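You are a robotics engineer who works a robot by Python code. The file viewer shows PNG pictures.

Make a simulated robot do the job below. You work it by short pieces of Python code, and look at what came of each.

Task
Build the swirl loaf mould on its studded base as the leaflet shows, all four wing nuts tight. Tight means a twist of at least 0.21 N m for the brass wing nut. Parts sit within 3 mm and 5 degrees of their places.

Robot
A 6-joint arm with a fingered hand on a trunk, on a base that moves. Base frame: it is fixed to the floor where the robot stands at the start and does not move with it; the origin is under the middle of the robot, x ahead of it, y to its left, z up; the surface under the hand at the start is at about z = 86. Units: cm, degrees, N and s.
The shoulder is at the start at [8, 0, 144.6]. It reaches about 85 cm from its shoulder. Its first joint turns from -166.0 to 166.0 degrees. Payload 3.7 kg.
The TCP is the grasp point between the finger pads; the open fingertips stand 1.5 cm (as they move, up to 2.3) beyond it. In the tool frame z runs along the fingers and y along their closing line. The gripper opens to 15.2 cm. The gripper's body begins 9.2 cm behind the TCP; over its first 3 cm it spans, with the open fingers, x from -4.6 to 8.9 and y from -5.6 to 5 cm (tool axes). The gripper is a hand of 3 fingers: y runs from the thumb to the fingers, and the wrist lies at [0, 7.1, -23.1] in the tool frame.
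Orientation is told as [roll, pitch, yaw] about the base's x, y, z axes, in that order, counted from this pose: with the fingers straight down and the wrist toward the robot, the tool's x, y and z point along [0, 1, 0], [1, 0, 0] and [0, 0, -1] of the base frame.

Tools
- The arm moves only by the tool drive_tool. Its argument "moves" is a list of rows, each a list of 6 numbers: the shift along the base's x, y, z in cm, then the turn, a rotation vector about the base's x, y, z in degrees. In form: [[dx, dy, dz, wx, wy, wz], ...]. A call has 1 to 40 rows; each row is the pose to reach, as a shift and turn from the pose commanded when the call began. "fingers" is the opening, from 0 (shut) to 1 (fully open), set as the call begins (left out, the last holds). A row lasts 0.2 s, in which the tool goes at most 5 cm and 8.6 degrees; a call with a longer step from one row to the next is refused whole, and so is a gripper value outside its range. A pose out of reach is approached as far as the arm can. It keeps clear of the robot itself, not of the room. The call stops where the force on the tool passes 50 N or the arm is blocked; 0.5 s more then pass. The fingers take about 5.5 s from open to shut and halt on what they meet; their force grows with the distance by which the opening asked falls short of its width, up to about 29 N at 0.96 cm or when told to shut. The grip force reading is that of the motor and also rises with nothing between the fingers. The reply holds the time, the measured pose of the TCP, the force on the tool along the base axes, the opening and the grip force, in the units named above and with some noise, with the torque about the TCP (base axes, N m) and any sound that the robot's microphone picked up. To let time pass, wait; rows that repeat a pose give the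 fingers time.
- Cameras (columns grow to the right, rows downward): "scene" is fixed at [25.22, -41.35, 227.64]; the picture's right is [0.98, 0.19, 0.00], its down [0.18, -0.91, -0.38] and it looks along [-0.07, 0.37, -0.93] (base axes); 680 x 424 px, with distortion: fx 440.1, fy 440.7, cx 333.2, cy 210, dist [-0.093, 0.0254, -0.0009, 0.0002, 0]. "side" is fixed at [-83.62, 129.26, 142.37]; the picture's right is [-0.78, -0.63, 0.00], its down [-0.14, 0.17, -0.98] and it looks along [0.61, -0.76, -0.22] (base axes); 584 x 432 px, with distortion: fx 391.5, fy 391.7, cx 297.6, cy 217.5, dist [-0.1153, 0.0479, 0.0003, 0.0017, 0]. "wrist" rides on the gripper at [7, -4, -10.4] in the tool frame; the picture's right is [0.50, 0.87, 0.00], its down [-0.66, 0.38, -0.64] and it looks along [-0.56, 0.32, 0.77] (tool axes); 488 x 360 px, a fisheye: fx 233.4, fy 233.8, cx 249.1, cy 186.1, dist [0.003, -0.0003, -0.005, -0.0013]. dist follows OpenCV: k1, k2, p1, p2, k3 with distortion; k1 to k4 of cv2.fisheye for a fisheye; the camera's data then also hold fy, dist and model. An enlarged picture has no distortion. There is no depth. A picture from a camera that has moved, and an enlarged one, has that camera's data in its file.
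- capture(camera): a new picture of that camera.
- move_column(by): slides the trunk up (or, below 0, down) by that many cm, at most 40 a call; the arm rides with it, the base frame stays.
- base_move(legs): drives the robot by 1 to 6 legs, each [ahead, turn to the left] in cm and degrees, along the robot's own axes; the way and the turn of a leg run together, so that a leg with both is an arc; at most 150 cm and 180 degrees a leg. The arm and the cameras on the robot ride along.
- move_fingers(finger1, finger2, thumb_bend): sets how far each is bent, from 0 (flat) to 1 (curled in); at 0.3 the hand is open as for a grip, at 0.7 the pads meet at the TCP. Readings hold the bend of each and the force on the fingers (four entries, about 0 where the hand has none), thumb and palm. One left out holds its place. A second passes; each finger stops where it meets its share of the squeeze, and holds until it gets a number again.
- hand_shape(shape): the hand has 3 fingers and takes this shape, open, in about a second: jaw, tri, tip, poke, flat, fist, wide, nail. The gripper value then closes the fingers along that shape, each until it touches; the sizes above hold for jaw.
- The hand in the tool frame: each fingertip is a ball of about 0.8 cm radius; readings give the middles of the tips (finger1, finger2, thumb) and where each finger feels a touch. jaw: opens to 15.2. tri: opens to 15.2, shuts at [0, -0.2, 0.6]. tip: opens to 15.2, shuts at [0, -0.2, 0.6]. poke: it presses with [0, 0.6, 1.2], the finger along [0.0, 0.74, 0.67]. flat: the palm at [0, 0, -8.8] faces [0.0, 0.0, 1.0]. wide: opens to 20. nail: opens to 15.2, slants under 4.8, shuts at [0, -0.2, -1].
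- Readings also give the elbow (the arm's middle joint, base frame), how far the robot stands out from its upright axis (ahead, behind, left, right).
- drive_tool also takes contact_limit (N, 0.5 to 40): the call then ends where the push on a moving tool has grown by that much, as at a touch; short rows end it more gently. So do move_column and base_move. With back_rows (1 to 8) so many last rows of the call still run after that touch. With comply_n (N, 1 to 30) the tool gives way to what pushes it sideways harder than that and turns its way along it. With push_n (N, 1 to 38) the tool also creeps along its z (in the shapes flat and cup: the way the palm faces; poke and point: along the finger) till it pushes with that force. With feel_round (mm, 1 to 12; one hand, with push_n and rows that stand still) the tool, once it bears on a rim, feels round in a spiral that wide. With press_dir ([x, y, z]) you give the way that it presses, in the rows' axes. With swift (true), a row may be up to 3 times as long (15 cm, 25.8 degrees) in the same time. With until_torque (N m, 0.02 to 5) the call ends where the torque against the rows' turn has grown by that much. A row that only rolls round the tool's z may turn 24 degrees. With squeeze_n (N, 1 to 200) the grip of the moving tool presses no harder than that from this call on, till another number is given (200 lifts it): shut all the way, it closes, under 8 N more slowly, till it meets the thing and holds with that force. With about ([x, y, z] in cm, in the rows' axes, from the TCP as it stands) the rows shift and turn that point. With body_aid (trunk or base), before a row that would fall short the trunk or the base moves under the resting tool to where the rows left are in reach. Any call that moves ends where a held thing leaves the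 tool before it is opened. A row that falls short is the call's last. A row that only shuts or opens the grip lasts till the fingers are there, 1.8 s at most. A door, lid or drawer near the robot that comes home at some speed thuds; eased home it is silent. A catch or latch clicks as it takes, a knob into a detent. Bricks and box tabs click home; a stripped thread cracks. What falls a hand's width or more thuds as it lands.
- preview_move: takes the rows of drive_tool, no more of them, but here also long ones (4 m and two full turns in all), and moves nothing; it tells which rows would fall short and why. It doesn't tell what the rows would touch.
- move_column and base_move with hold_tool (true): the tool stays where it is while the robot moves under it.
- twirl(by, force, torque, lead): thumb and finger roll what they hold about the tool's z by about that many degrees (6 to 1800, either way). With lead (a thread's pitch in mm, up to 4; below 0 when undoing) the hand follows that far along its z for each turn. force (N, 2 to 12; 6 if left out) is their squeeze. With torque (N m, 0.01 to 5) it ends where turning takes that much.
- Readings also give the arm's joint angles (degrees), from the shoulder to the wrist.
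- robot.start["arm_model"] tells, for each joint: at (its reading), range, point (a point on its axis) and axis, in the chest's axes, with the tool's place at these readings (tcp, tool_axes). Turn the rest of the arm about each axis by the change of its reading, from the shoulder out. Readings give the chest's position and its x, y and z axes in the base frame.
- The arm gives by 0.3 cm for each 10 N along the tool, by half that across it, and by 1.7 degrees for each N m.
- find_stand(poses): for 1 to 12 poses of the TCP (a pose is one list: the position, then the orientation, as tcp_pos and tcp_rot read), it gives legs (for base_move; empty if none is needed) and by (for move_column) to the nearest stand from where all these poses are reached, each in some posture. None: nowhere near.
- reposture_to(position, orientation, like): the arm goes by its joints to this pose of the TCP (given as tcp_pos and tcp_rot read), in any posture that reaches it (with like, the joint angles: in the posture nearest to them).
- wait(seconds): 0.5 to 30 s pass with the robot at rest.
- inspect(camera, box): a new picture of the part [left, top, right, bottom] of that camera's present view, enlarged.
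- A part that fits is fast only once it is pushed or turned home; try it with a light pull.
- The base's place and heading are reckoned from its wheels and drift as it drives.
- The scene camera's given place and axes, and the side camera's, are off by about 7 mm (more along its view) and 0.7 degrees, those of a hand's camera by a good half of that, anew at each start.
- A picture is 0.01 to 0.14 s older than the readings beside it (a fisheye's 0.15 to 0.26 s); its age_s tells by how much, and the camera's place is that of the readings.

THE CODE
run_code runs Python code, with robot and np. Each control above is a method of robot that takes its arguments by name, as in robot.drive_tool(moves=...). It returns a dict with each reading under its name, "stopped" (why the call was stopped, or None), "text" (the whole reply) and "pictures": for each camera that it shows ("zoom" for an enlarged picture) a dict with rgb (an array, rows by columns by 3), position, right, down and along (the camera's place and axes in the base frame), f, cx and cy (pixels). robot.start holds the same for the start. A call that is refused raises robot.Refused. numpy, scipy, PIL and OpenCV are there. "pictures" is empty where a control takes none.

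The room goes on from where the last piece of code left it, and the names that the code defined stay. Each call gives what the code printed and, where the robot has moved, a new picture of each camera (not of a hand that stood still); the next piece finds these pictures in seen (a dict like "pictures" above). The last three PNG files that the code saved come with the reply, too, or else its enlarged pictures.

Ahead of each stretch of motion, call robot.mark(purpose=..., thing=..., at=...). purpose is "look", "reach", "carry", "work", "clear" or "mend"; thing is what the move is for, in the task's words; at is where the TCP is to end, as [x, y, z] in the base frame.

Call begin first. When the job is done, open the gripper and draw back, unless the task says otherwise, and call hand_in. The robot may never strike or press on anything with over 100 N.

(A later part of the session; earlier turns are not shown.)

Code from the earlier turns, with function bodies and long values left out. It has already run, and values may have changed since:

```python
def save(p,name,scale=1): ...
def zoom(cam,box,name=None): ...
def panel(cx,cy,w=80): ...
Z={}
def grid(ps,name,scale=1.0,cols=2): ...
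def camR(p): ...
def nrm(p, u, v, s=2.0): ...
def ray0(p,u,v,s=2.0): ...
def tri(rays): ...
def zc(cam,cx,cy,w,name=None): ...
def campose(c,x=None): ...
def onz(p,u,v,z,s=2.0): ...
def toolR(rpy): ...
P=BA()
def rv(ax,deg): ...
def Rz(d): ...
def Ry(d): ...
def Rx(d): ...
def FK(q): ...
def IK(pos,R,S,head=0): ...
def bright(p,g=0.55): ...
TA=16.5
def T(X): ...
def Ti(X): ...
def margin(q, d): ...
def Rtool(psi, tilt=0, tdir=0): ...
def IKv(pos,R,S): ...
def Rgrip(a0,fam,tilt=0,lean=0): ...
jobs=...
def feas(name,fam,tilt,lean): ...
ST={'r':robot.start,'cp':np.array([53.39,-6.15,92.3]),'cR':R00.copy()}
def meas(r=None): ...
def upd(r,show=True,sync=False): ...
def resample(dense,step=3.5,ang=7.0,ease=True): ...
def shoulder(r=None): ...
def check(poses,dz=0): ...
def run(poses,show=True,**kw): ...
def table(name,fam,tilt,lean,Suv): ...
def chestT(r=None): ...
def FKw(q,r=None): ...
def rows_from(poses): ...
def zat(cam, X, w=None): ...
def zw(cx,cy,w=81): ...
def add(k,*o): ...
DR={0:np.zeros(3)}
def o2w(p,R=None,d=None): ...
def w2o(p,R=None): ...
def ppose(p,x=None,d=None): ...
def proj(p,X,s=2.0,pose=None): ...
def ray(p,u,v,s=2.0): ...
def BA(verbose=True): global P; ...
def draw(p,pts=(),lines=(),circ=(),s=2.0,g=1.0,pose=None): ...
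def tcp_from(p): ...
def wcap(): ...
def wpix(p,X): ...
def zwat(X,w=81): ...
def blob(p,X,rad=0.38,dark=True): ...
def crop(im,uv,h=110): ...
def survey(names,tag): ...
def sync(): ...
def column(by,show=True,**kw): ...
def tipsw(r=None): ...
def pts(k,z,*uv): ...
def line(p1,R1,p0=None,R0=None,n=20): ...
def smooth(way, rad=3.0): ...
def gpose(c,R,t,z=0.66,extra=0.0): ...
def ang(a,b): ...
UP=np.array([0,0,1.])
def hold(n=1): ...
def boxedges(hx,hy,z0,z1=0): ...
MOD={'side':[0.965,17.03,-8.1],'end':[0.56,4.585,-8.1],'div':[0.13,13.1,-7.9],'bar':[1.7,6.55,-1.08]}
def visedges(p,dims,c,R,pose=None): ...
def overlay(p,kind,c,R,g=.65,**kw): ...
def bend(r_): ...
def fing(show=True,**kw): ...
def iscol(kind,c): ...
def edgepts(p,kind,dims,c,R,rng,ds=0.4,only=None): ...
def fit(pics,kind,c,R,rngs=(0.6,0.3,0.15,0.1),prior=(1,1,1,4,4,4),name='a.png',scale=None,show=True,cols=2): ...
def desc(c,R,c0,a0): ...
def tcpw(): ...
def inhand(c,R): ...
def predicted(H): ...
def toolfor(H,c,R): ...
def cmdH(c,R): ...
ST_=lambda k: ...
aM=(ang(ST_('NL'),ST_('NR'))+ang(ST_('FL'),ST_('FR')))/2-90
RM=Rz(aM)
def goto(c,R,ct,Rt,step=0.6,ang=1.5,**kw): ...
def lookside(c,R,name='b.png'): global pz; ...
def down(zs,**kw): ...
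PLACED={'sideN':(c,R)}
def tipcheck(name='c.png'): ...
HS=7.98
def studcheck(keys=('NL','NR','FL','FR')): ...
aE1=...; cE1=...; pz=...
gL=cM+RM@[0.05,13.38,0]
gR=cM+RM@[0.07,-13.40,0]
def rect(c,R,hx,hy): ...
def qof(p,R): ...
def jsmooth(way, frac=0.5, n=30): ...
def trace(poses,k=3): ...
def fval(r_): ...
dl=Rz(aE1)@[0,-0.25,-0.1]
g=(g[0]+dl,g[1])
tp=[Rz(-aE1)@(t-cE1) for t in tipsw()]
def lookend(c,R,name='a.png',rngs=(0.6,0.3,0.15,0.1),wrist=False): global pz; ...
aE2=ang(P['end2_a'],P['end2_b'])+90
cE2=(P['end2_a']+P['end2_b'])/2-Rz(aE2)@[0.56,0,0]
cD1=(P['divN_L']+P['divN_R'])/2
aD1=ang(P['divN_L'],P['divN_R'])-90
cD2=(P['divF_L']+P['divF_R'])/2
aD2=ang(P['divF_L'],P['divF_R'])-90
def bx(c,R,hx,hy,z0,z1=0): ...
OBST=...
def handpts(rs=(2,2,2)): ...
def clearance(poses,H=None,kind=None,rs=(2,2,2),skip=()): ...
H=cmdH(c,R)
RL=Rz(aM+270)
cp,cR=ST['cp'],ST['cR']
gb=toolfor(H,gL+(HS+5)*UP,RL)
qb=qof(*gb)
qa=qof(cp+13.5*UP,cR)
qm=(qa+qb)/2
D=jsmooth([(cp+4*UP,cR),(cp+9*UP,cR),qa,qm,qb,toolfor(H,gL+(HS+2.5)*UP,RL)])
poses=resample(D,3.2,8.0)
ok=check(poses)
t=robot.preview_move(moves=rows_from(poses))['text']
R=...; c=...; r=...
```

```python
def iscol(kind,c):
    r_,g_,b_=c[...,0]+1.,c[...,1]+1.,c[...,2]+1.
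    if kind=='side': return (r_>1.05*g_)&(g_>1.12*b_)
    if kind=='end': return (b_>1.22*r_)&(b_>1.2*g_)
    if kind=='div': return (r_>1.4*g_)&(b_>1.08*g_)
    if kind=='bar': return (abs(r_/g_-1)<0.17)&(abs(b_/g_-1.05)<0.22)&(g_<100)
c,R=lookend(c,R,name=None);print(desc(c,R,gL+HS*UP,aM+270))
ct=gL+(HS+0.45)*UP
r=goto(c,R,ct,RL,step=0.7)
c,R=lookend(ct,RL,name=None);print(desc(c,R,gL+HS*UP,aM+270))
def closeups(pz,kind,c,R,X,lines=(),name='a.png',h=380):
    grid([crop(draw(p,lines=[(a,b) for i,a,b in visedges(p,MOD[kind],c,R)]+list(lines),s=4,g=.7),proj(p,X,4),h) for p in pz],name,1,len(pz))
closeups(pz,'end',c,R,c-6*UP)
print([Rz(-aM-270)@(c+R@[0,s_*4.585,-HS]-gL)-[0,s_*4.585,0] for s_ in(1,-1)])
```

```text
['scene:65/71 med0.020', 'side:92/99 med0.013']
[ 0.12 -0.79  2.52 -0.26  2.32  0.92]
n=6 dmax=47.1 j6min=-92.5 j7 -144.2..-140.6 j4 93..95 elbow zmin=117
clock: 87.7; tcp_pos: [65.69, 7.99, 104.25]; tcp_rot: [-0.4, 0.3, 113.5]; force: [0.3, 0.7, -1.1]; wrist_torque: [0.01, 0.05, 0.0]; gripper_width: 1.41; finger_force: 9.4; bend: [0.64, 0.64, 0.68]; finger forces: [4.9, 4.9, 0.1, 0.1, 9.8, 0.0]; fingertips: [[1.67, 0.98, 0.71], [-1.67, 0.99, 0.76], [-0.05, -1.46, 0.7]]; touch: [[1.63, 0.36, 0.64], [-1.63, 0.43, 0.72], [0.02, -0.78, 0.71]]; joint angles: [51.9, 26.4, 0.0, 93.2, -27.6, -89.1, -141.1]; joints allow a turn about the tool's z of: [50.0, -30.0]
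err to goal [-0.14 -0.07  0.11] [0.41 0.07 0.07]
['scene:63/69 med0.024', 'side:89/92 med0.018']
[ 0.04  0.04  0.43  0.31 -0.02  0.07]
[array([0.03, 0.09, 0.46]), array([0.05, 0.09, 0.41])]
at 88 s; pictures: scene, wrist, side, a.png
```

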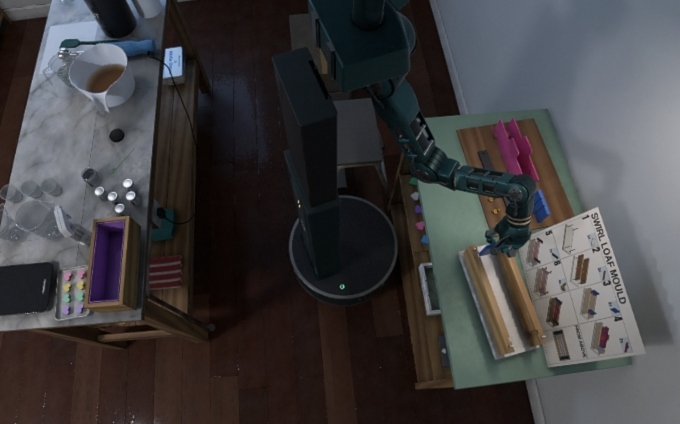

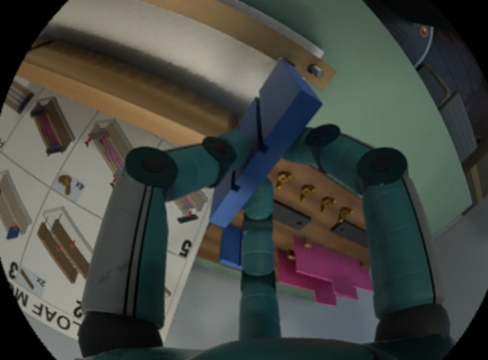

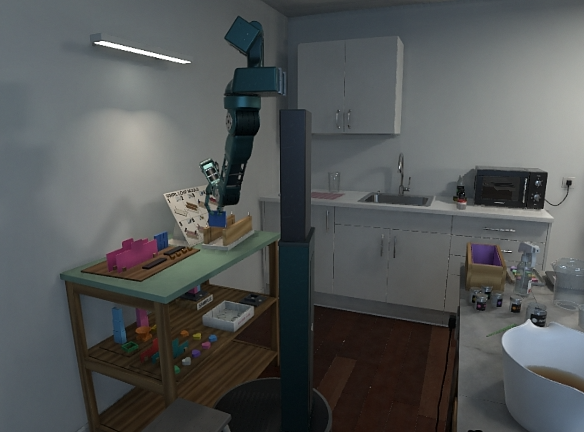

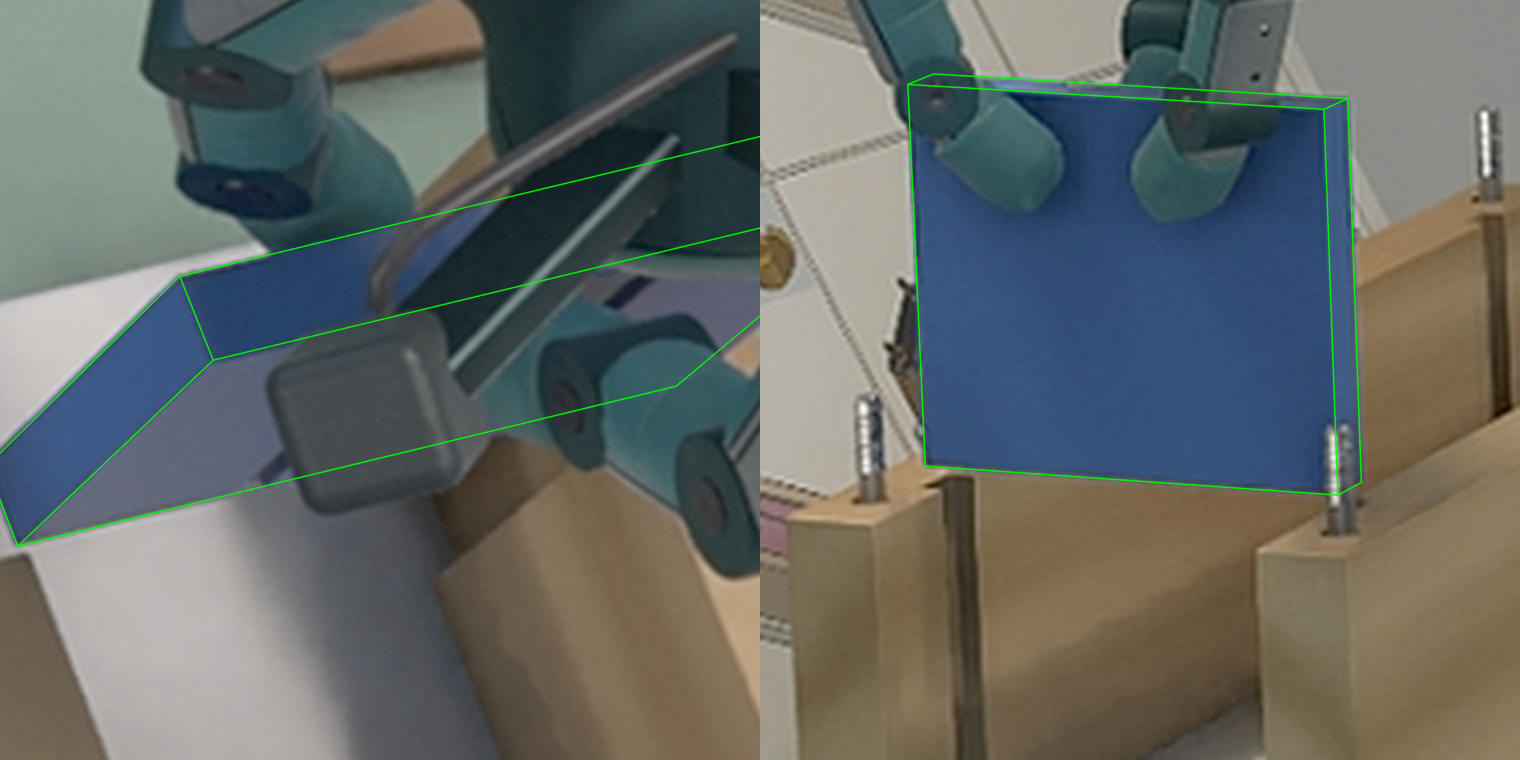

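```python
def down(zs,shift=np.zeros(3),**kw):
    poses=[(ST['cp']+shift-z*UP,ST['cR']) for z in zs];assert check(poses);return run(poses,**kw)
H=inhand(c,R)
zs=[0.1,0.25,0.45,0.65,0.85,1.15]+list(np.arange(1.6,7.7,0.45))+[7.8,8.1,8.3,8.45,8.55]
r=down(zs,RL@[-0.04,-0.08,0],contact_limit=2.5)
c,R=lookend(*predicted(H));print(desc(c,R,gL,aM+270))
```

```text
n=25 dmax=51.1 j6min=-88.2 j7 -140.6..-132.5 j4 79..93 elbow zmin=116
clock: 93.4; tcp_pos: [65.52, 7.94, 95.92]; tcp_rot: [-0.2, 0.8, 113.4]; force: [0.0, -0.8, 0.1]; wrist_torque: [0.0, -0.01, -0.02]; gripper_width: 1.41; finger_force: 10.3; bend: [0.64, 0.64, 0.68]; finger forces: [5.0, 5.2, 0.0, 0.0, 10.3, 0.1]; fingertips: [[1.67, 0.98, 0.71], [-1.67, 0.99, 0.76], [-0.05, -1.46, 0.7]]; touch: [[1.71, 0.42, 0.68], [-1.72, 0.39, 0.7], [0.0, -0.77, 0.68]]; joint angles: [51.7, 22.6, 0.0, 80.6, -29.3, -74.4, -133.0]; joints allow a turn about the tool's z of: [110.0, -30.0]; stopped in row 25: the force on the tool changed by as much as was asked; the commanded pose now lies on the row's line, as far along as the tool got
err to goal [-0.23 -0.12  0.33] [-0.13  0.05 -0.03]
['scene:11/12 med0.006', 'side:53/53 med0.011']
[ 0.04 -0.24  0.01  0.02 -0.65 -0.4 ]
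at 93 s; pictures: scene, wrist, side, a.png
```

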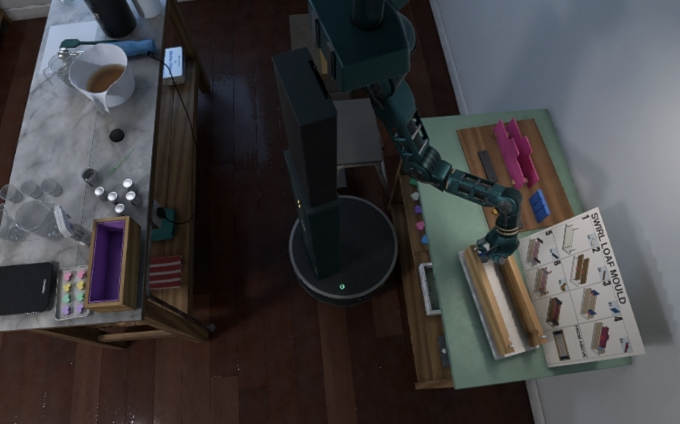

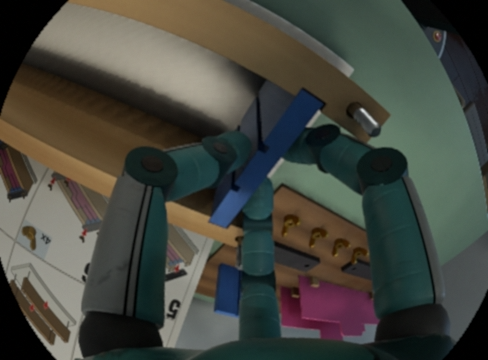

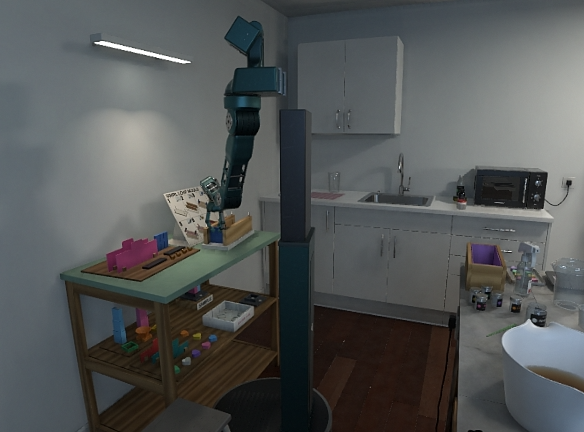

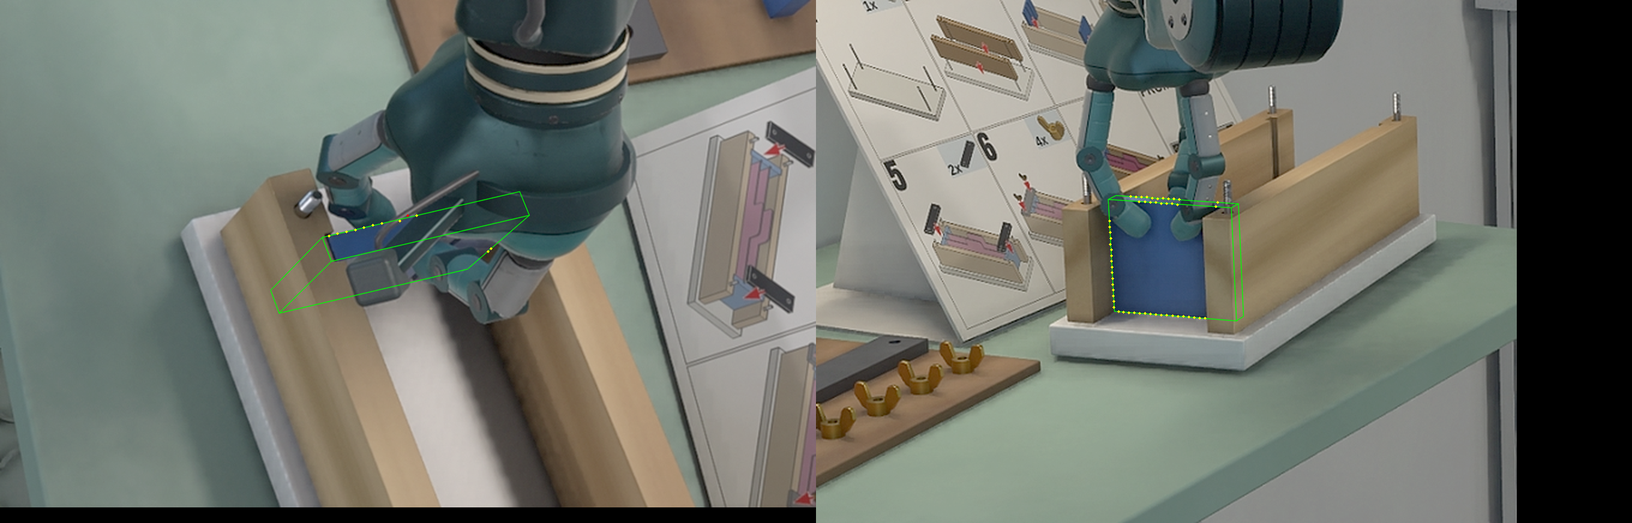

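```python
robot.mark(purpose='clear',thing='first end plate',at=(ST['cp']+10*UP).tolist())
r=fing(finger1=bend(1.95),finger2=bend(1.95),thumb_bend=bend(2.9))
cp,cR=ST['cp'],ST['cR']
poses=resample(smooth([(cp+cR@[0,0.4,0]+0.4*UP,cR),(cp+cR@[0,0.4,0]+10*UP,cR)],0.3),2,4)
poses=[(cp+cR@[0,0.3,0]+0.1*UP,cR)]+poses;assert check(poses)
r=run(poses)
Z['gL']=zat('scene',gL);Z['gLs']=zat('side',gL)
closeups([Z['gL'],Z['gLs']],'end',gL,RL,gL-2*UP)
jobs.update({'e2>R':((88.1,5.2,94.1),4.5,(69.05,-37.15,95.9),-82,10.5),'dN':((82.6,26.2,96.7),4.65,(65.8,-24.1,98.5),8,10),'dF':((87.6,26.7,96.7),4.65,(68.5,-23.7,98.5),8,10)})
for Suv in ((30.4,3),):
    for a in (('e2>R',120,0,12),('dN',120,0,10),('dF',120,0,10),('dF',120,0,18),('b1>Lr',180,0,0),('b2>Rr',120,0,0),('b1>Rr',180,0,0)): table(*a,Suv)
for a in (('b2>Rr',180,0,0),('b2>Lr',180,0,0),('b1>Lr',180,0,0)): table(*a,(28.5,-5))
```

```text
clock: 94.6; tcp_pos: [65.52, 8.13, 95.91]; tcp_rot: [-0.2, 0.8, 113.5]; force: [-1.7, 1.2, 1.2]; mean force: [-1.09, 0.03, -0.01]; wrist_torque: [0.01, 0.01, -0.01]; gripper_width: 3.12; finger_force: 0.4; bend: [0.63, 0.63, 0.58]; finger forces: [0.9, 0.8, 0.0, 0.0, 0.0, 0.0]; fingertips: [[1.81, 0.98, 0.69], [-1.77, 1.11, 0.77], [0.02, -3.29, 0.57]]; touch: [[1.76, 0.35, 0.73], [-1.8, 0.36, 0.65], -]; joint angles: [51.7, 22.6, 0.0, 80.6, -29.2, -74.4, -133.0]
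n=9 dmax=50.6 j6min=-91.9 j7 -142.3..-133.1 j4 81..96 elbow zmin=116
clock: 95.5; tcp_pos: [65.53, 8.35, 97.05]; tcp_rot: [-0.2, 0.9, 113.4]; force: [-0.7, 0.3, -0.3]; wrist_torque: [0.0, 0.02, 0.02]; gripper_width: 3.24; finger_force: 0.1; bend: [0.63, 0.63, 0.58]; finger forces: [0.0, 0.0, 0.0, 0.1, 0.0, 0.0]; fingertips: [[1.93, 1.12, 0.65], [-1.91, 1.06, 0.65], [0.03, -3.23, 0.61]]; joint angles: [51.3, 22.4, 0.0, 83.6, -29.1, -76.9, -134.0]; joints allow a turn about the tool's z of: [90.0, -30.0]; stopped in row 3: the held thing left the tool; the commanded pose is now the measured one
err to goal [ 0.17  0.04 -8.86] [-0.09 -0.04 -0.  ]
e2>R 120 0 12 (30.4, 3) [116. 120. 124. 128. 132. 136. 140. 144. 148.]
     [ 7. 11. 15. 21. 23. 17. 10.  2. -7.] -122
     [ 1.  3.  6. 10. 14. 19. 24. 18. 12.] -127
     [-16. -15. -13. -10.  -7.  -3.   2.   7.  13.] -99
     [-11.  -8.  -4.   0.   5.  11.  16.   8.  -1.] -90
dN 120 0 10 (30.4, 3) [116. 120. 124. 128. 132. 136. 140. 144. 148.]
     [-3.  0.  4.  8. 14. 19. 13.  5. -3.] -105
     [-7. -6. -3. -0.  3.  7. 12. 18. 14.] -111
     [-24. -22. -18. -13.  -8.  -2.   4.   5.   6.] -167
     [-16. -11.  -5.   1.   5.   6.   6.   6.   7.] -166
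dF 120 0 10 (30.4, 3) [116. 120. 124. 128. 132. 136. 140. 144. 148.]
     [  5.   6.   6.   4.   1.  -4.  -9. -16. -24.] -96
     [-1.  3.  5.  6.  6.  4.  2. -3. -8.] -104
     [-20. -18. -14. -10.  -5.   0.   7.   7.   8.] -166
     [-12.  -8.  -2.   4.   7.   8.   8.   9.   9.] -164
dF 120 0 18 (30.4, 3) [116. 120. 124. 128. 132. 136. 140. 144. 148.]
     [  9.  12.  11.   9.   6.   2.  -4. -11. -19.] -100
     [ 4.  7.  9. 11. 11. 10.  7.  3. -3.] -105
     [-21. -19. -16. -12.  -7.  -2.   4.   9.   9.] -162
     [-14.  -9.  -4.   1.   8.   9.   8.   8.   8.] -162
b1>Lr 180 0 0 (30.4, 3) [116. 120. 124. 128. 132. 136. 140. 144. 148.]
     [ 5.  7.  8. 10. 12. 14. 16. 19. 20.] -160
     [-2.  2.  5.  6.  8. 10. 11. 13. 16.] -164
     [-24. -22. -18. -14.  -9.  -4.   2.   9.  15.] -143
     [-23. -20. -16. -12.  -6.  -1.   6.  12.  19.] -139
b2>Rr 120 0 0 (30.4, 3) [116. 120. 124. 128. 132. 136. 140. 144. 148.]
     [ 2.  6. 11. 17. 23. 29. 31. 20.  8.] -122
     [-7. -3.  1.  5. 10. 16. 21. 28. 33.] -132
     [ -6.  -4.  -2.   2.   6.   4.  -1.  -7. -14.] -91
     [ -5.  -3.  -0.   4.   6.   2.  -3. -10. -18.] -88
b1>Rr 180 0 0 (30.4, 3) [116. 120. 124. 128. 132. 136. 140. 144. 148.]
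     [ 5.  7.  8. 10. 12. 14. 16. 19. 20.] -160
     [-2.  2.  5.  6.  8. 10. 11. 13. 16.] -164
     [ 8. 12. 15. 20. 24. 26. 29. 24. 16.] -148
     [10. 13. 18. 22. 25. 28. 28. 20. 12.] -146
b2>Rr 180 0 0 (28.5, -5) [116. 120. 124. 128. 132. 136. 140. 144. 148.]
     [-3. -3. -2. -2. -1. -0.  1.  2.  4.] -173
     [-4. -4. -3. -3. -2. -2. -1. -1.  0.] -174
     [-1.  3.  7. 11. 16. 22. 28. 34. 32.] -144
     [ 1.  5.  9. 14. 19. 25. 31. 36. 27.] -143
b2>Lr 180 0 0 (28.5, -5) [116. 120. 124. 128. 132. 136. 140. 144. 148.]
     [-3. -3. -2. -2. -1. -0.  1.  2.  4.] -173
     [-4. -4. -3. -3. -2. -2. -1. -1.  0.] -174
     [-24. -23. -21. -18. -14.  -9.  -4.   2.   8.] -135
     [-24. -22. -19. -16. -11.  -6.  -1.   5.  11.] -131
b1>Lr 180 0 0 (28.5, -5) [116. 120. 124. 128. 132. 136. 140. 144. 148.]
     [13. 14. 16. 18. 21. 24. 20.  9. -2.] -151
     [ 7. 10. 12. 14. 16. 18. 20. 23. 23.] -156
     [-24. -23. -21. -18. -14.  -9.  -4.   2.   8.] -135
     [-24. -22. -19. -16. -11.  -6.  -1.   5.  11.] -131
at 95 s; pictures: scene, wrist, side, a.png
```

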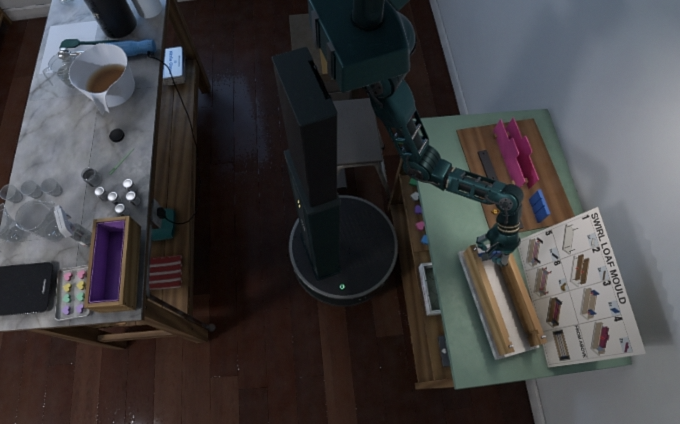

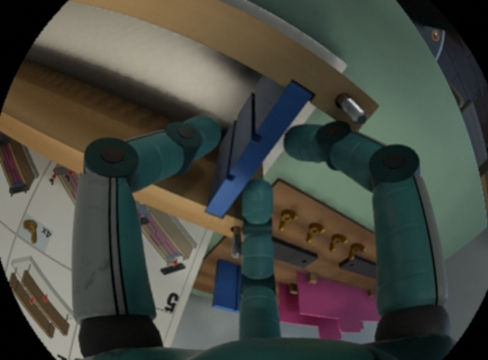

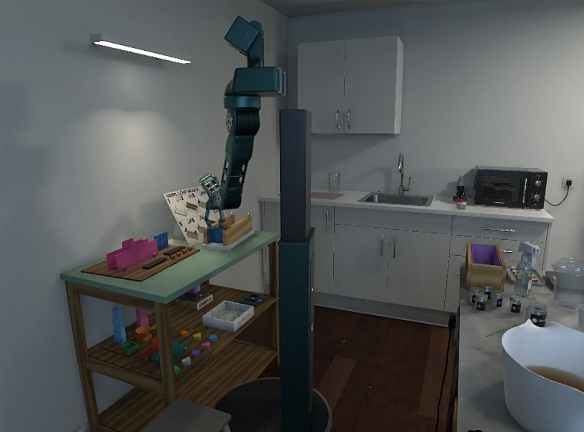

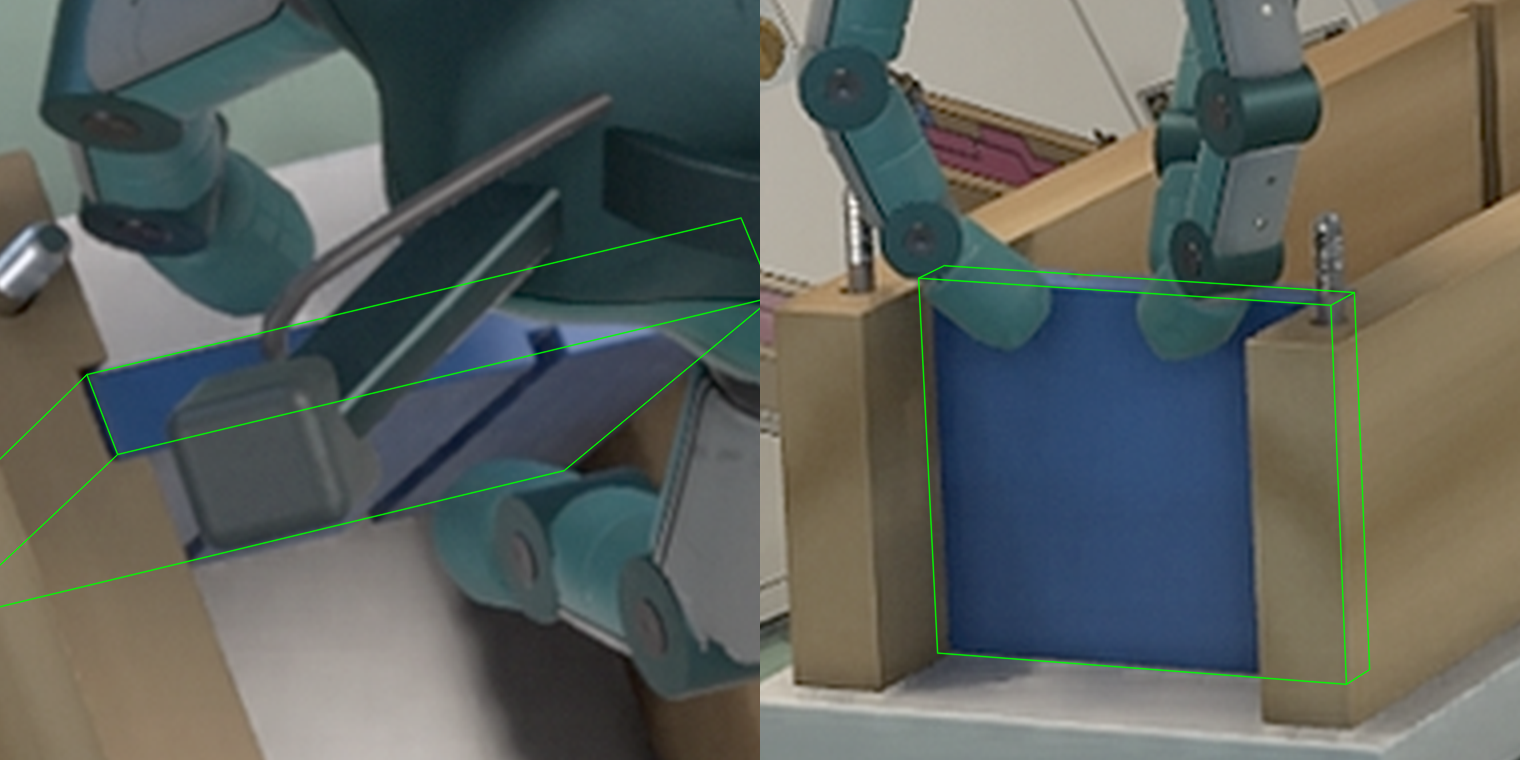

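```python
OBST['endL']=bx(gL,RL,.56,4.6,-8)
aE2n=aE2-180
SB=Ti([30.35,3.0,0])
for lean in (0,4,8,12):
    Rg=Rgrip(aE2n,120,0,lean);g=w2o(cE2-1.4*UP-Rg@[0,0,.66],Rg);R1=Rgrip(aM-90,120,0,lean)
    print(lean,[int(IKv(cE2-.7*UP,Rg,SB+z*UP)[0]) for z in (138,142,146)],[int(IKv(gR+10*UP,R1,SB+z*UP)[0]) for z in (138,142,146)],[int(IKv(gR-.7*UP,R1,SB+z*UP)[0]) for z in (138,142,146)],end=' ')
    clearance([g],rs=(2.8,)*3);clearance([w2o(gR-1.4*UP-R1@[0,0,.66],R1)],rs=(1.5,2,2))
```

```text
0 [11, 3, -5] [1, 6, 6] [1, -5, -13] clearance {'leaflet': (2.82, 0), 'end2': (-0.04, 0), 'd2': (3.75, 0)}
clearance {'sN': (0.32, 0), 'sF': (0.32, 0), 'NR': (0.5, 0), 'FR': (0.36, 0)}
4 [12, 4, -4] [0, 5, 10] [7, 0, -7] clearance {'leaflet': (2.12, 0), 'end2': (-0.04, 0), 'd2': (3.95, 0)}
clearance {'sN': (0.23, 0), 'sF': (0.43, 0), 'NR': (0.25, 0), 'FR': (0.63, 0)}
8 [13, 5, -3] [0, 4, 10] [13, 6, -1] clearance {'leaflet': (1.47, 0), 'end2': (-0.04, 0), 'd2': (4.1, 0)}
clearance {'sN': (-0.04, 0), 'sF': (0.58, 0), 'NR': (-0.18, 0), 'FR': (0.94, 0)}
12 [13, 5, -3] [0, 4, 10] [14, 11, 3] clearance {'leaflet': (0.9, 0), 'end2': (-0.04, 0), 'd2': (4.27, 0)}
clearance {'sN': (-0.31, 0), 'sF': (0.77, 0), 'NR': (-0.59, 0), 'FR': (1.22, 0)}
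at 95 s; pictures: none, as the robot has not moved
```

```python
Rg=Rgrip(aE2n,120,0,4)
gw=cE2-1.35*UP-Rg@[0,0,.66]+Rz(aE2n)@[0.3,0.15,0]
qB=IK(gw+4.5*UP+Rz(aE2n)@[-0.3,1.0,0],Rg,SB+140.5*UP,17+TA)[0];print(qB)
cp,cR=ST['cp'],ST['cR']
poses=resample(jsmooth([(cp+3*UP,cR),(cp+7*UP,cR),qB]),3.5,7);assert check(poses);trace(poses,2);clearance(poses[1:],rs=(2.8,)*3)
robot.mark(purpose='reach',thing='second end plate',at=gw.tolist())
r=run(poses,show=False,fingers=fval(2.8));print(r['stopped'])
Z['gL']=zat('scene',gL);Z['gLs']=zat('side',gL)
C0=T(o2w(ST['r']['chest position']));A=np.array(ST['r']['chest axes']);h0=ang(A[0],0)+DR[1][2]-TA;print(C0,h0)
Ls=np.linalg.solve(np.array([-Rz(58)[:2,0],Rz(17)[:2,0]]).T,np.array([22.75,0.7])-C0[:2]);print(Ls)
```

```text
[   9.07   48.68    0.     51.91  -31.69  -82.07 -116.59]
n=16 dmax=57.4 j6min=-87.9 j7 -139.1..-116.6 j4 52..91 elbow zmin=116
(66,-10,98|1) (67,-9,104|1) (72,-5,104|1) (77,-0,104|2) (81,5,104|2) (84,11,104|3) (87,17,104|4) (88,23,104|4) (88,24,105|4)
clearance {'sN': (3.53, 0), 'sF': (3.23, 0), 'NL': (2.4, 0), 'FL': (1.77, 0), 'endL': (3.2, 0)}
None
[ 22.54  20.21 146.46] 15.306378535801556
[28.53 16.03]
at 99 s; pictures: scene, wrist, side, 264_zoom.png, 265_zoom.png
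```

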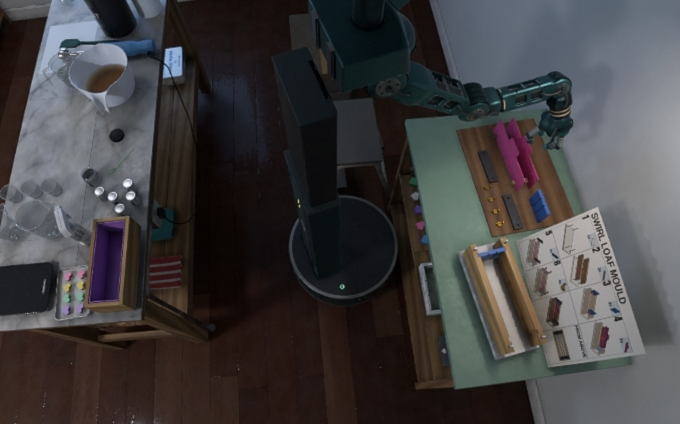

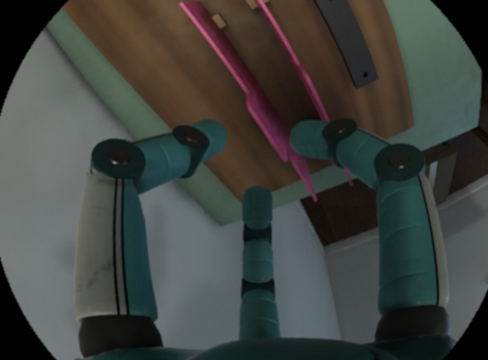

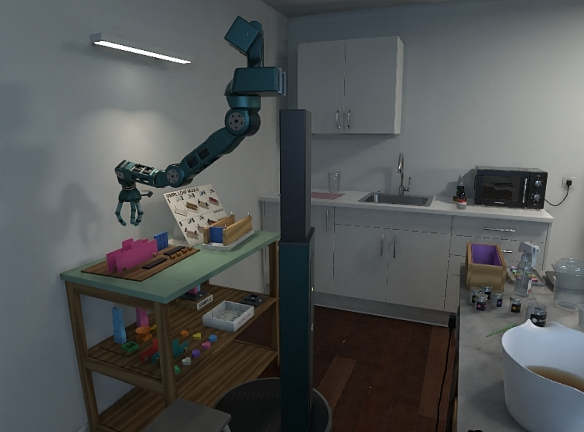

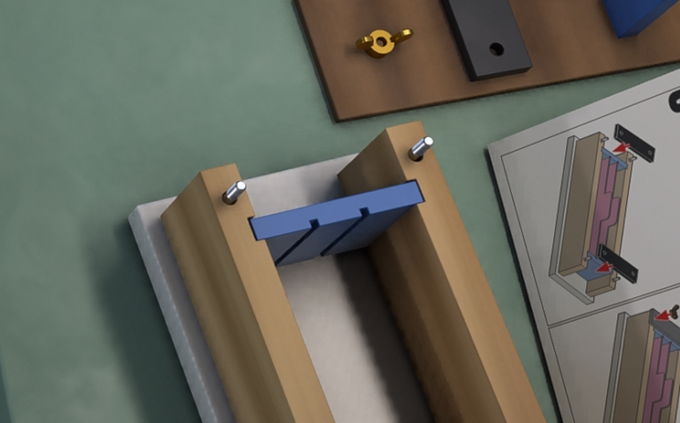

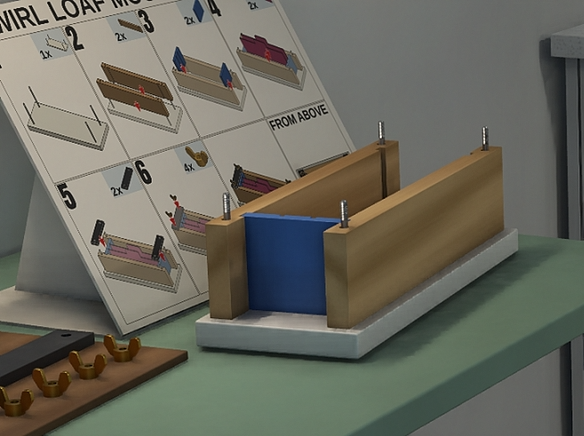

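```python
r=upd(robot.base_move(legs=[[0,float(58-h0)],[-float(Ls[0]),0],[0,-41.0],[float(Ls[1]),0]]),show='all',sync=True)
STAND=2;DR[2]=DR[1].copy();sync()
tipcheck()
pw=zw(258,150,230);save(overlay(pw,'end',cE2,Rz(aE2),circ=[(t,.8) for t in tipsw()]),'a.png',.8)
print([Rz(-aE2n)@(t-cE2) for t in tipsw()])
```

```text
clock: 106.5; tcp_pos: [82.09, 30.11, 104.47]; tcp_rot: [-1.9, -3.6, 140.8]; force: [0.4, -0.7, -1.2]; wrist_torque: [-0.03, 0.02, -0.01]; gripper_width: 3.88; finger_force: 0.1; shape: jaw; bend: [0.6, 0.6, 0.6]; finger forces: [0.0, 0.0, 0.1, 0.0, 0.0, 0.1]; fingertips: [[2.42, 1.42, 0.59], [-2.37, 1.31, 0.56], [-0.05, -2.83, 0.67]]; joint angles: [9.1, 48.4, 0.0, 52.7, -31.6, -82.5, -116.9]; elbow: [53.04, 22.59, 126.45]; trunk travel left (down, up): [-82.5, 1.5]; robot x, y, heading: [20.83, 6.43, 33.1]; stands out: [69.5, 26.8, 30.4, 30.4]; chest position: [21.17, 6.64, 146.38]; chest axes: [[0.8364, 0.5481, -0.0017], [-0.5481, 0.8364, 0.0], [0.0014, 0.001, 1.0]]
[array([-3.19,  1.25,  9.14]), array([1.01, 3.55, 9.31]), array([ 1.07, -1.17,  8.87])]
at 107 s; pictures: scene, wrist, side, c.png, a.png
```

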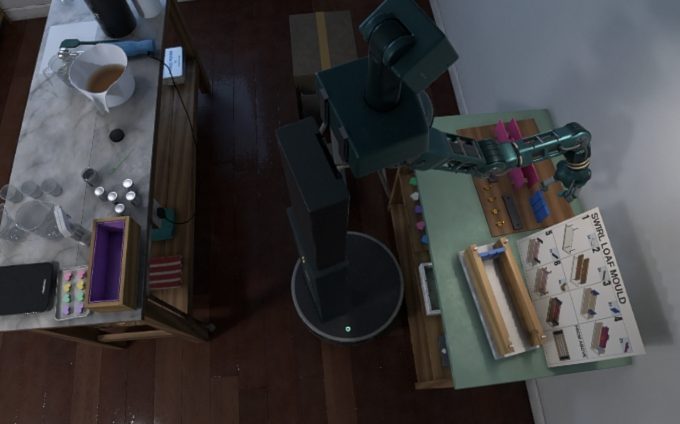

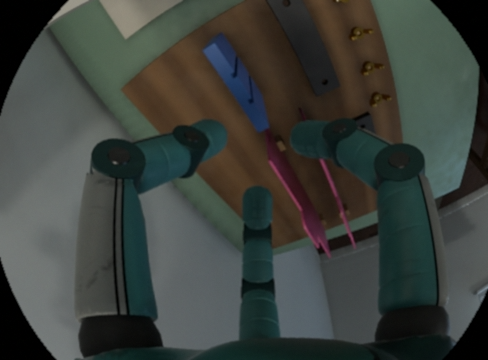

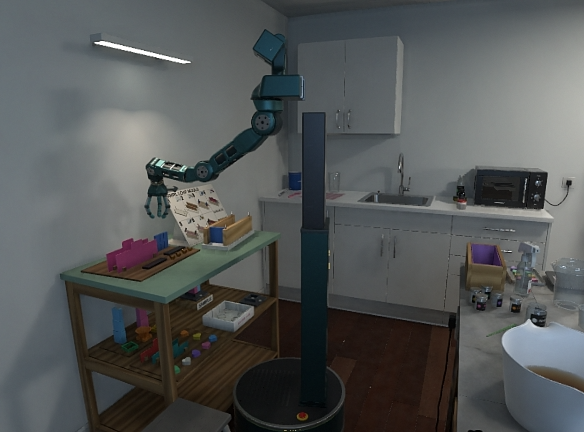

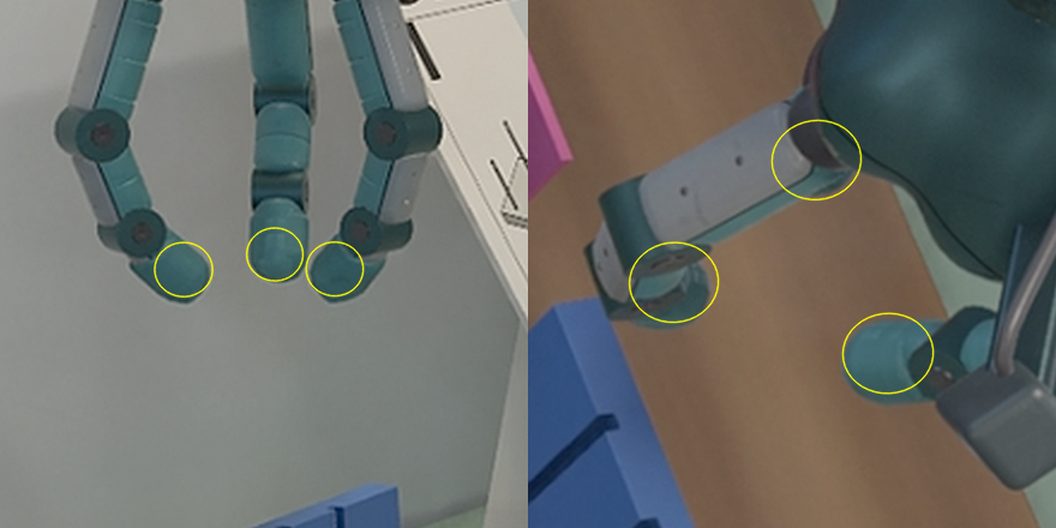

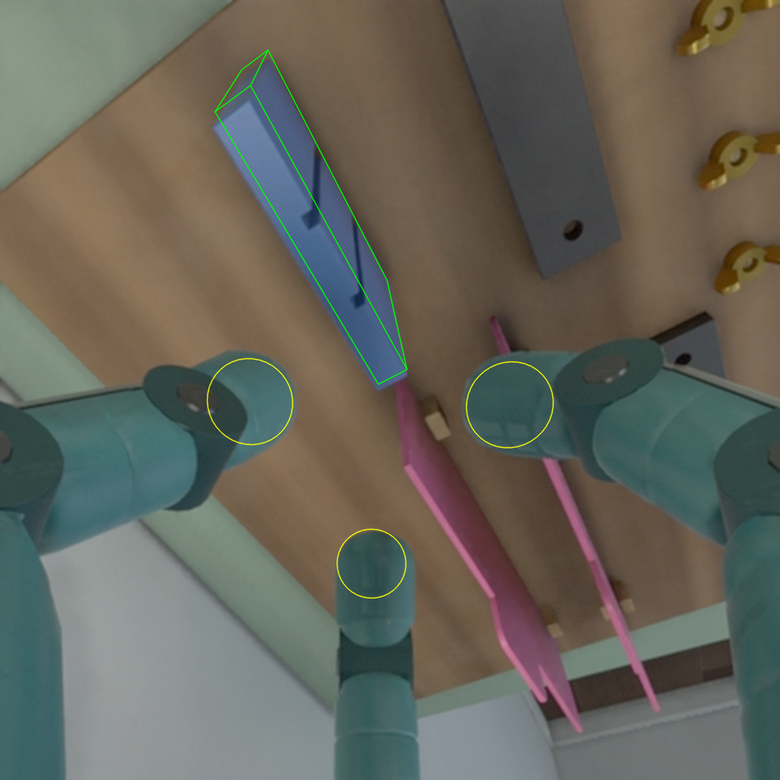

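```python
pz=[zat('scene',cE2-4*UP),zat('side',cE2-4*UP)]
c,R=fit(pz,'end',cE2,Rz(aE2),name=None,prior=(1,1,.01,.05,.05,4));print(desc(c,R,cE2,aE2));cE2=c;aE2=ang(R[:,0],0)%360;aE2n=aE2-180
r=column(-5.5);sync()
def relocate(kind,c,R,pics=None,name='a.png',apply=True):
    pics=pics or [zwat(c,200)]
    c2,R2=fit(pics,kind,c,R,name=name,prior=(1,1,.004,.02,.02,4),scale=0.7)
    print('seen by wrist',desc(c2,R2,c,ang(R[:,0],0)))
    if apply: DR[STAND]=DR[STAND]+np.r_[(c-c2)[:2],0]
relocate('end',cE2,Rz(aE2));print(DR);tipcheck()
print('S',T(o2w(shoulder()[0])))
```

```text
['scene:127/128 med0.018', 'side:93/96 med0.017']
[-0.01 -0.    0.    0.    0.01  0.34]
clock: 107.8; tcp_pos: [81.91, 30.08, 98.97]; tcp_rot: [-2.1, -3.6, 140.8]; force: [0.9, -0.4, 0.6]; wrist_torque: [-0.02, -0.01, -0.01]; gripper_width: 3.88; finger_force: 0.0; bend: [0.6, 0.6, 0.6]; finger forces: [0.0, 0.0, 0.0, 0.1, 0.0, 0.0]; fingertips: [[2.42, 1.42, 0.59], [-2.37, 1.31, 0.56], [-0.05, -2.83, 0.67]]; joint angles: [9.1, 48.4, 0.0, 52.8, -31.5, -82.7, -117.0]
['wrist:107/129 med0.029']
seen by wrist [ 0.1  -0.21  0.    0.   -0.    1.02]
{0: array([0., 0., 0.]), 1: array([0.23, 0.71, 0.35]), 2: array([0.39, 0.55, 0.35])}
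S [ 30.02   2.76 140.88]
at 108 s; pictures: scene, wrist, side, a.png, c.png
```

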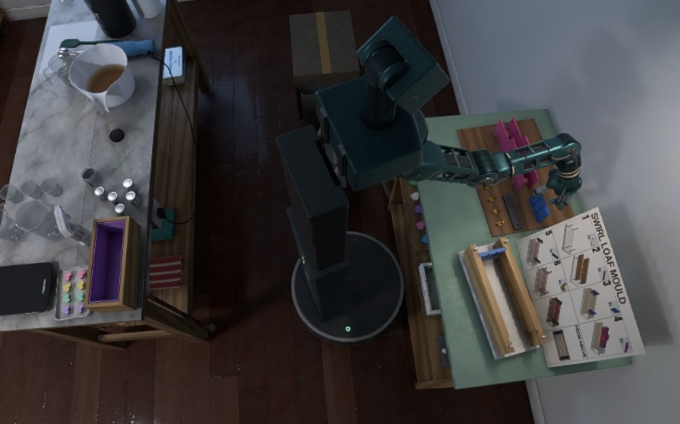

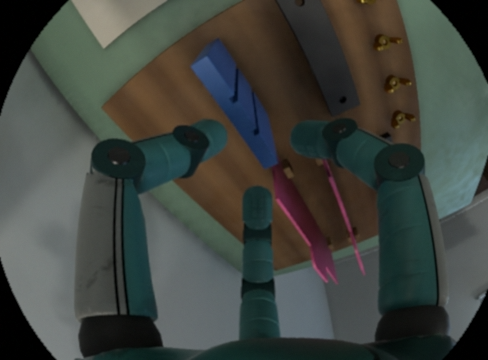

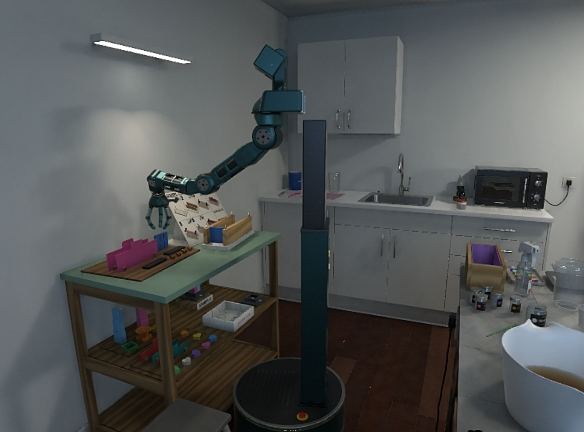

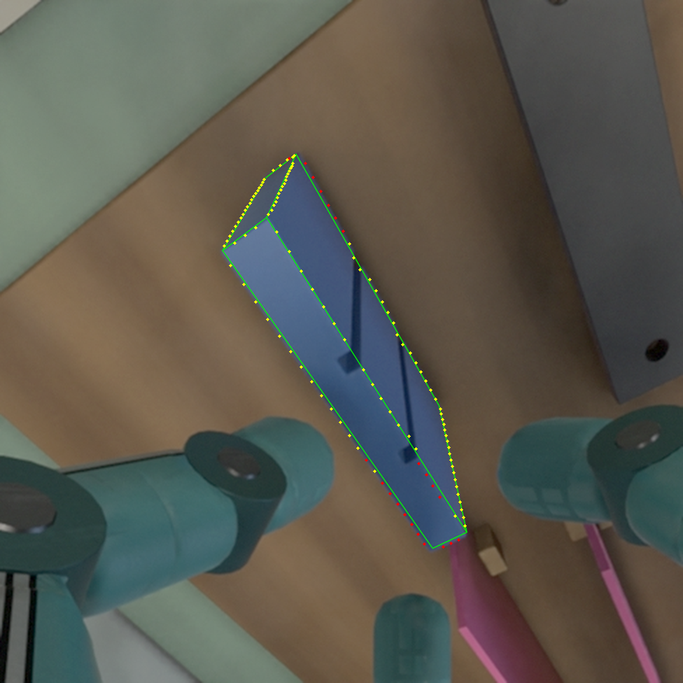

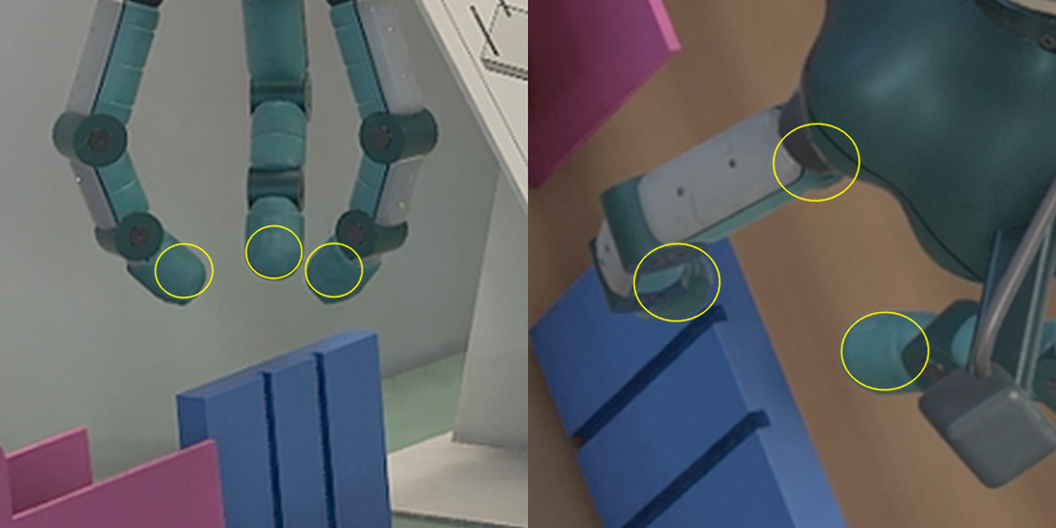

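```python
Rg=Rgrip(aE2n+0.5,120,0,4)
g=w2o(cE2-1.25*UP-Rg@[0,0,.66]+Rz(aE2n)@[0.35,0.15,0],Rg)
n_=Rz(aE2n)[:,0]
poses=resample(smooth([(g[0]+2.6*UP+0.3*n_,g[1]),(g[0]+1.0*UP+0.3*n_,g[1]),g],0.6),0.9,3);assert check(poses);clearance(poses,rs=(2.8,)*3)
r=run(poses)
tp=[Rz(-aE2n)@(t-cE2) for t in tipsw()];print(tp)
if not r['stopped'] and tp[0][0]<-1.4 and min(tp[1][0],tp[2][0])>1.3:
    r=fing(finger1=0.78,finger2=bend(1.6),thumb_bend=bend(1.6))
    c,R=lookend(cE2,Rz(aE2));print(desc(c,R,cE2,aE2))
```

```text
n=8 dmax=59.7 j6min=-81.7 j7 -116.7..-110.5 j4 35..52 elbow zmin=121
clearance {'leaflet': (1.91, 7), 'end2': (0.29, 7), 'd2': (3.85, 7)}
clock: 109.7; tcp_pos: [83.01, 29.53, 93.96]; tcp_rot: [-1.9, -3.7, 141.3]; force: [-0.5, -0.8, -0.3]; wrist_torque: [0.0, -0.04, 0.0]; gripper_width: 3.88; finger_force: 0.0; bend: [0.6, 0.6, 0.6]; finger forces: [0.1, 0.0, 0.1, 0.0, 0.1, 0.0]; fingertips: [[2.42, 1.42, 0.59], [-2.37, 1.31, 0.56], [-0.05, -2.83, 0.67]]; joint angles: [10.0, 52.2, 0.0, 34.0, -33.1, -69.2, -110.0]; joints allow a turn about the tool's z of: [10.0, -50.0]
err to goal [-0.03 -0.07 -0.18] [ 0.07  0.25 -0.23]
[array([-2.5 ,  0.11, -1.16]), array([ 1.69,  2.42, -0.99]), array([ 1.77, -2.3 , -1.43])]
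clock: 111.0; tcp_pos: [83.06, 29.52, 94.0]; tcp_rot: [-2.0, -3.6, 141.2]; force: [0.2, -0.2, 0.3]; mean force: [0.04, -0.02, -0.02]; wrist_torque: [0.03, 0.01, 0.0]; gripper_width: 1.39; finger_force: 6.2; bend: [0.68, 0.65, 0.65]; finger forces: [5.5, 3.0, 0.1, 0.0, 2.4, 0.0]; fingertips: [[1.37, 0.79, 0.34], [-1.6, 0.87, 0.73], [0.0, -1.81, 0.58]]; touch: [[0.85, 0.44, 0.33], [-0.97, 1.23, 0.72], [0.63, -1.43, 0.6]]; joint angles: [10.1, 52.3, 0.0, 33.9, -33.1, -69.2, -110.1]
['scene:117/118 med0.017', 'side:67/81 med0.017']
[ 0.06 -0.    0.02  0.   -0.8  -0.31]
at 111 s; pictures: scene, wrist, side, a.png
```

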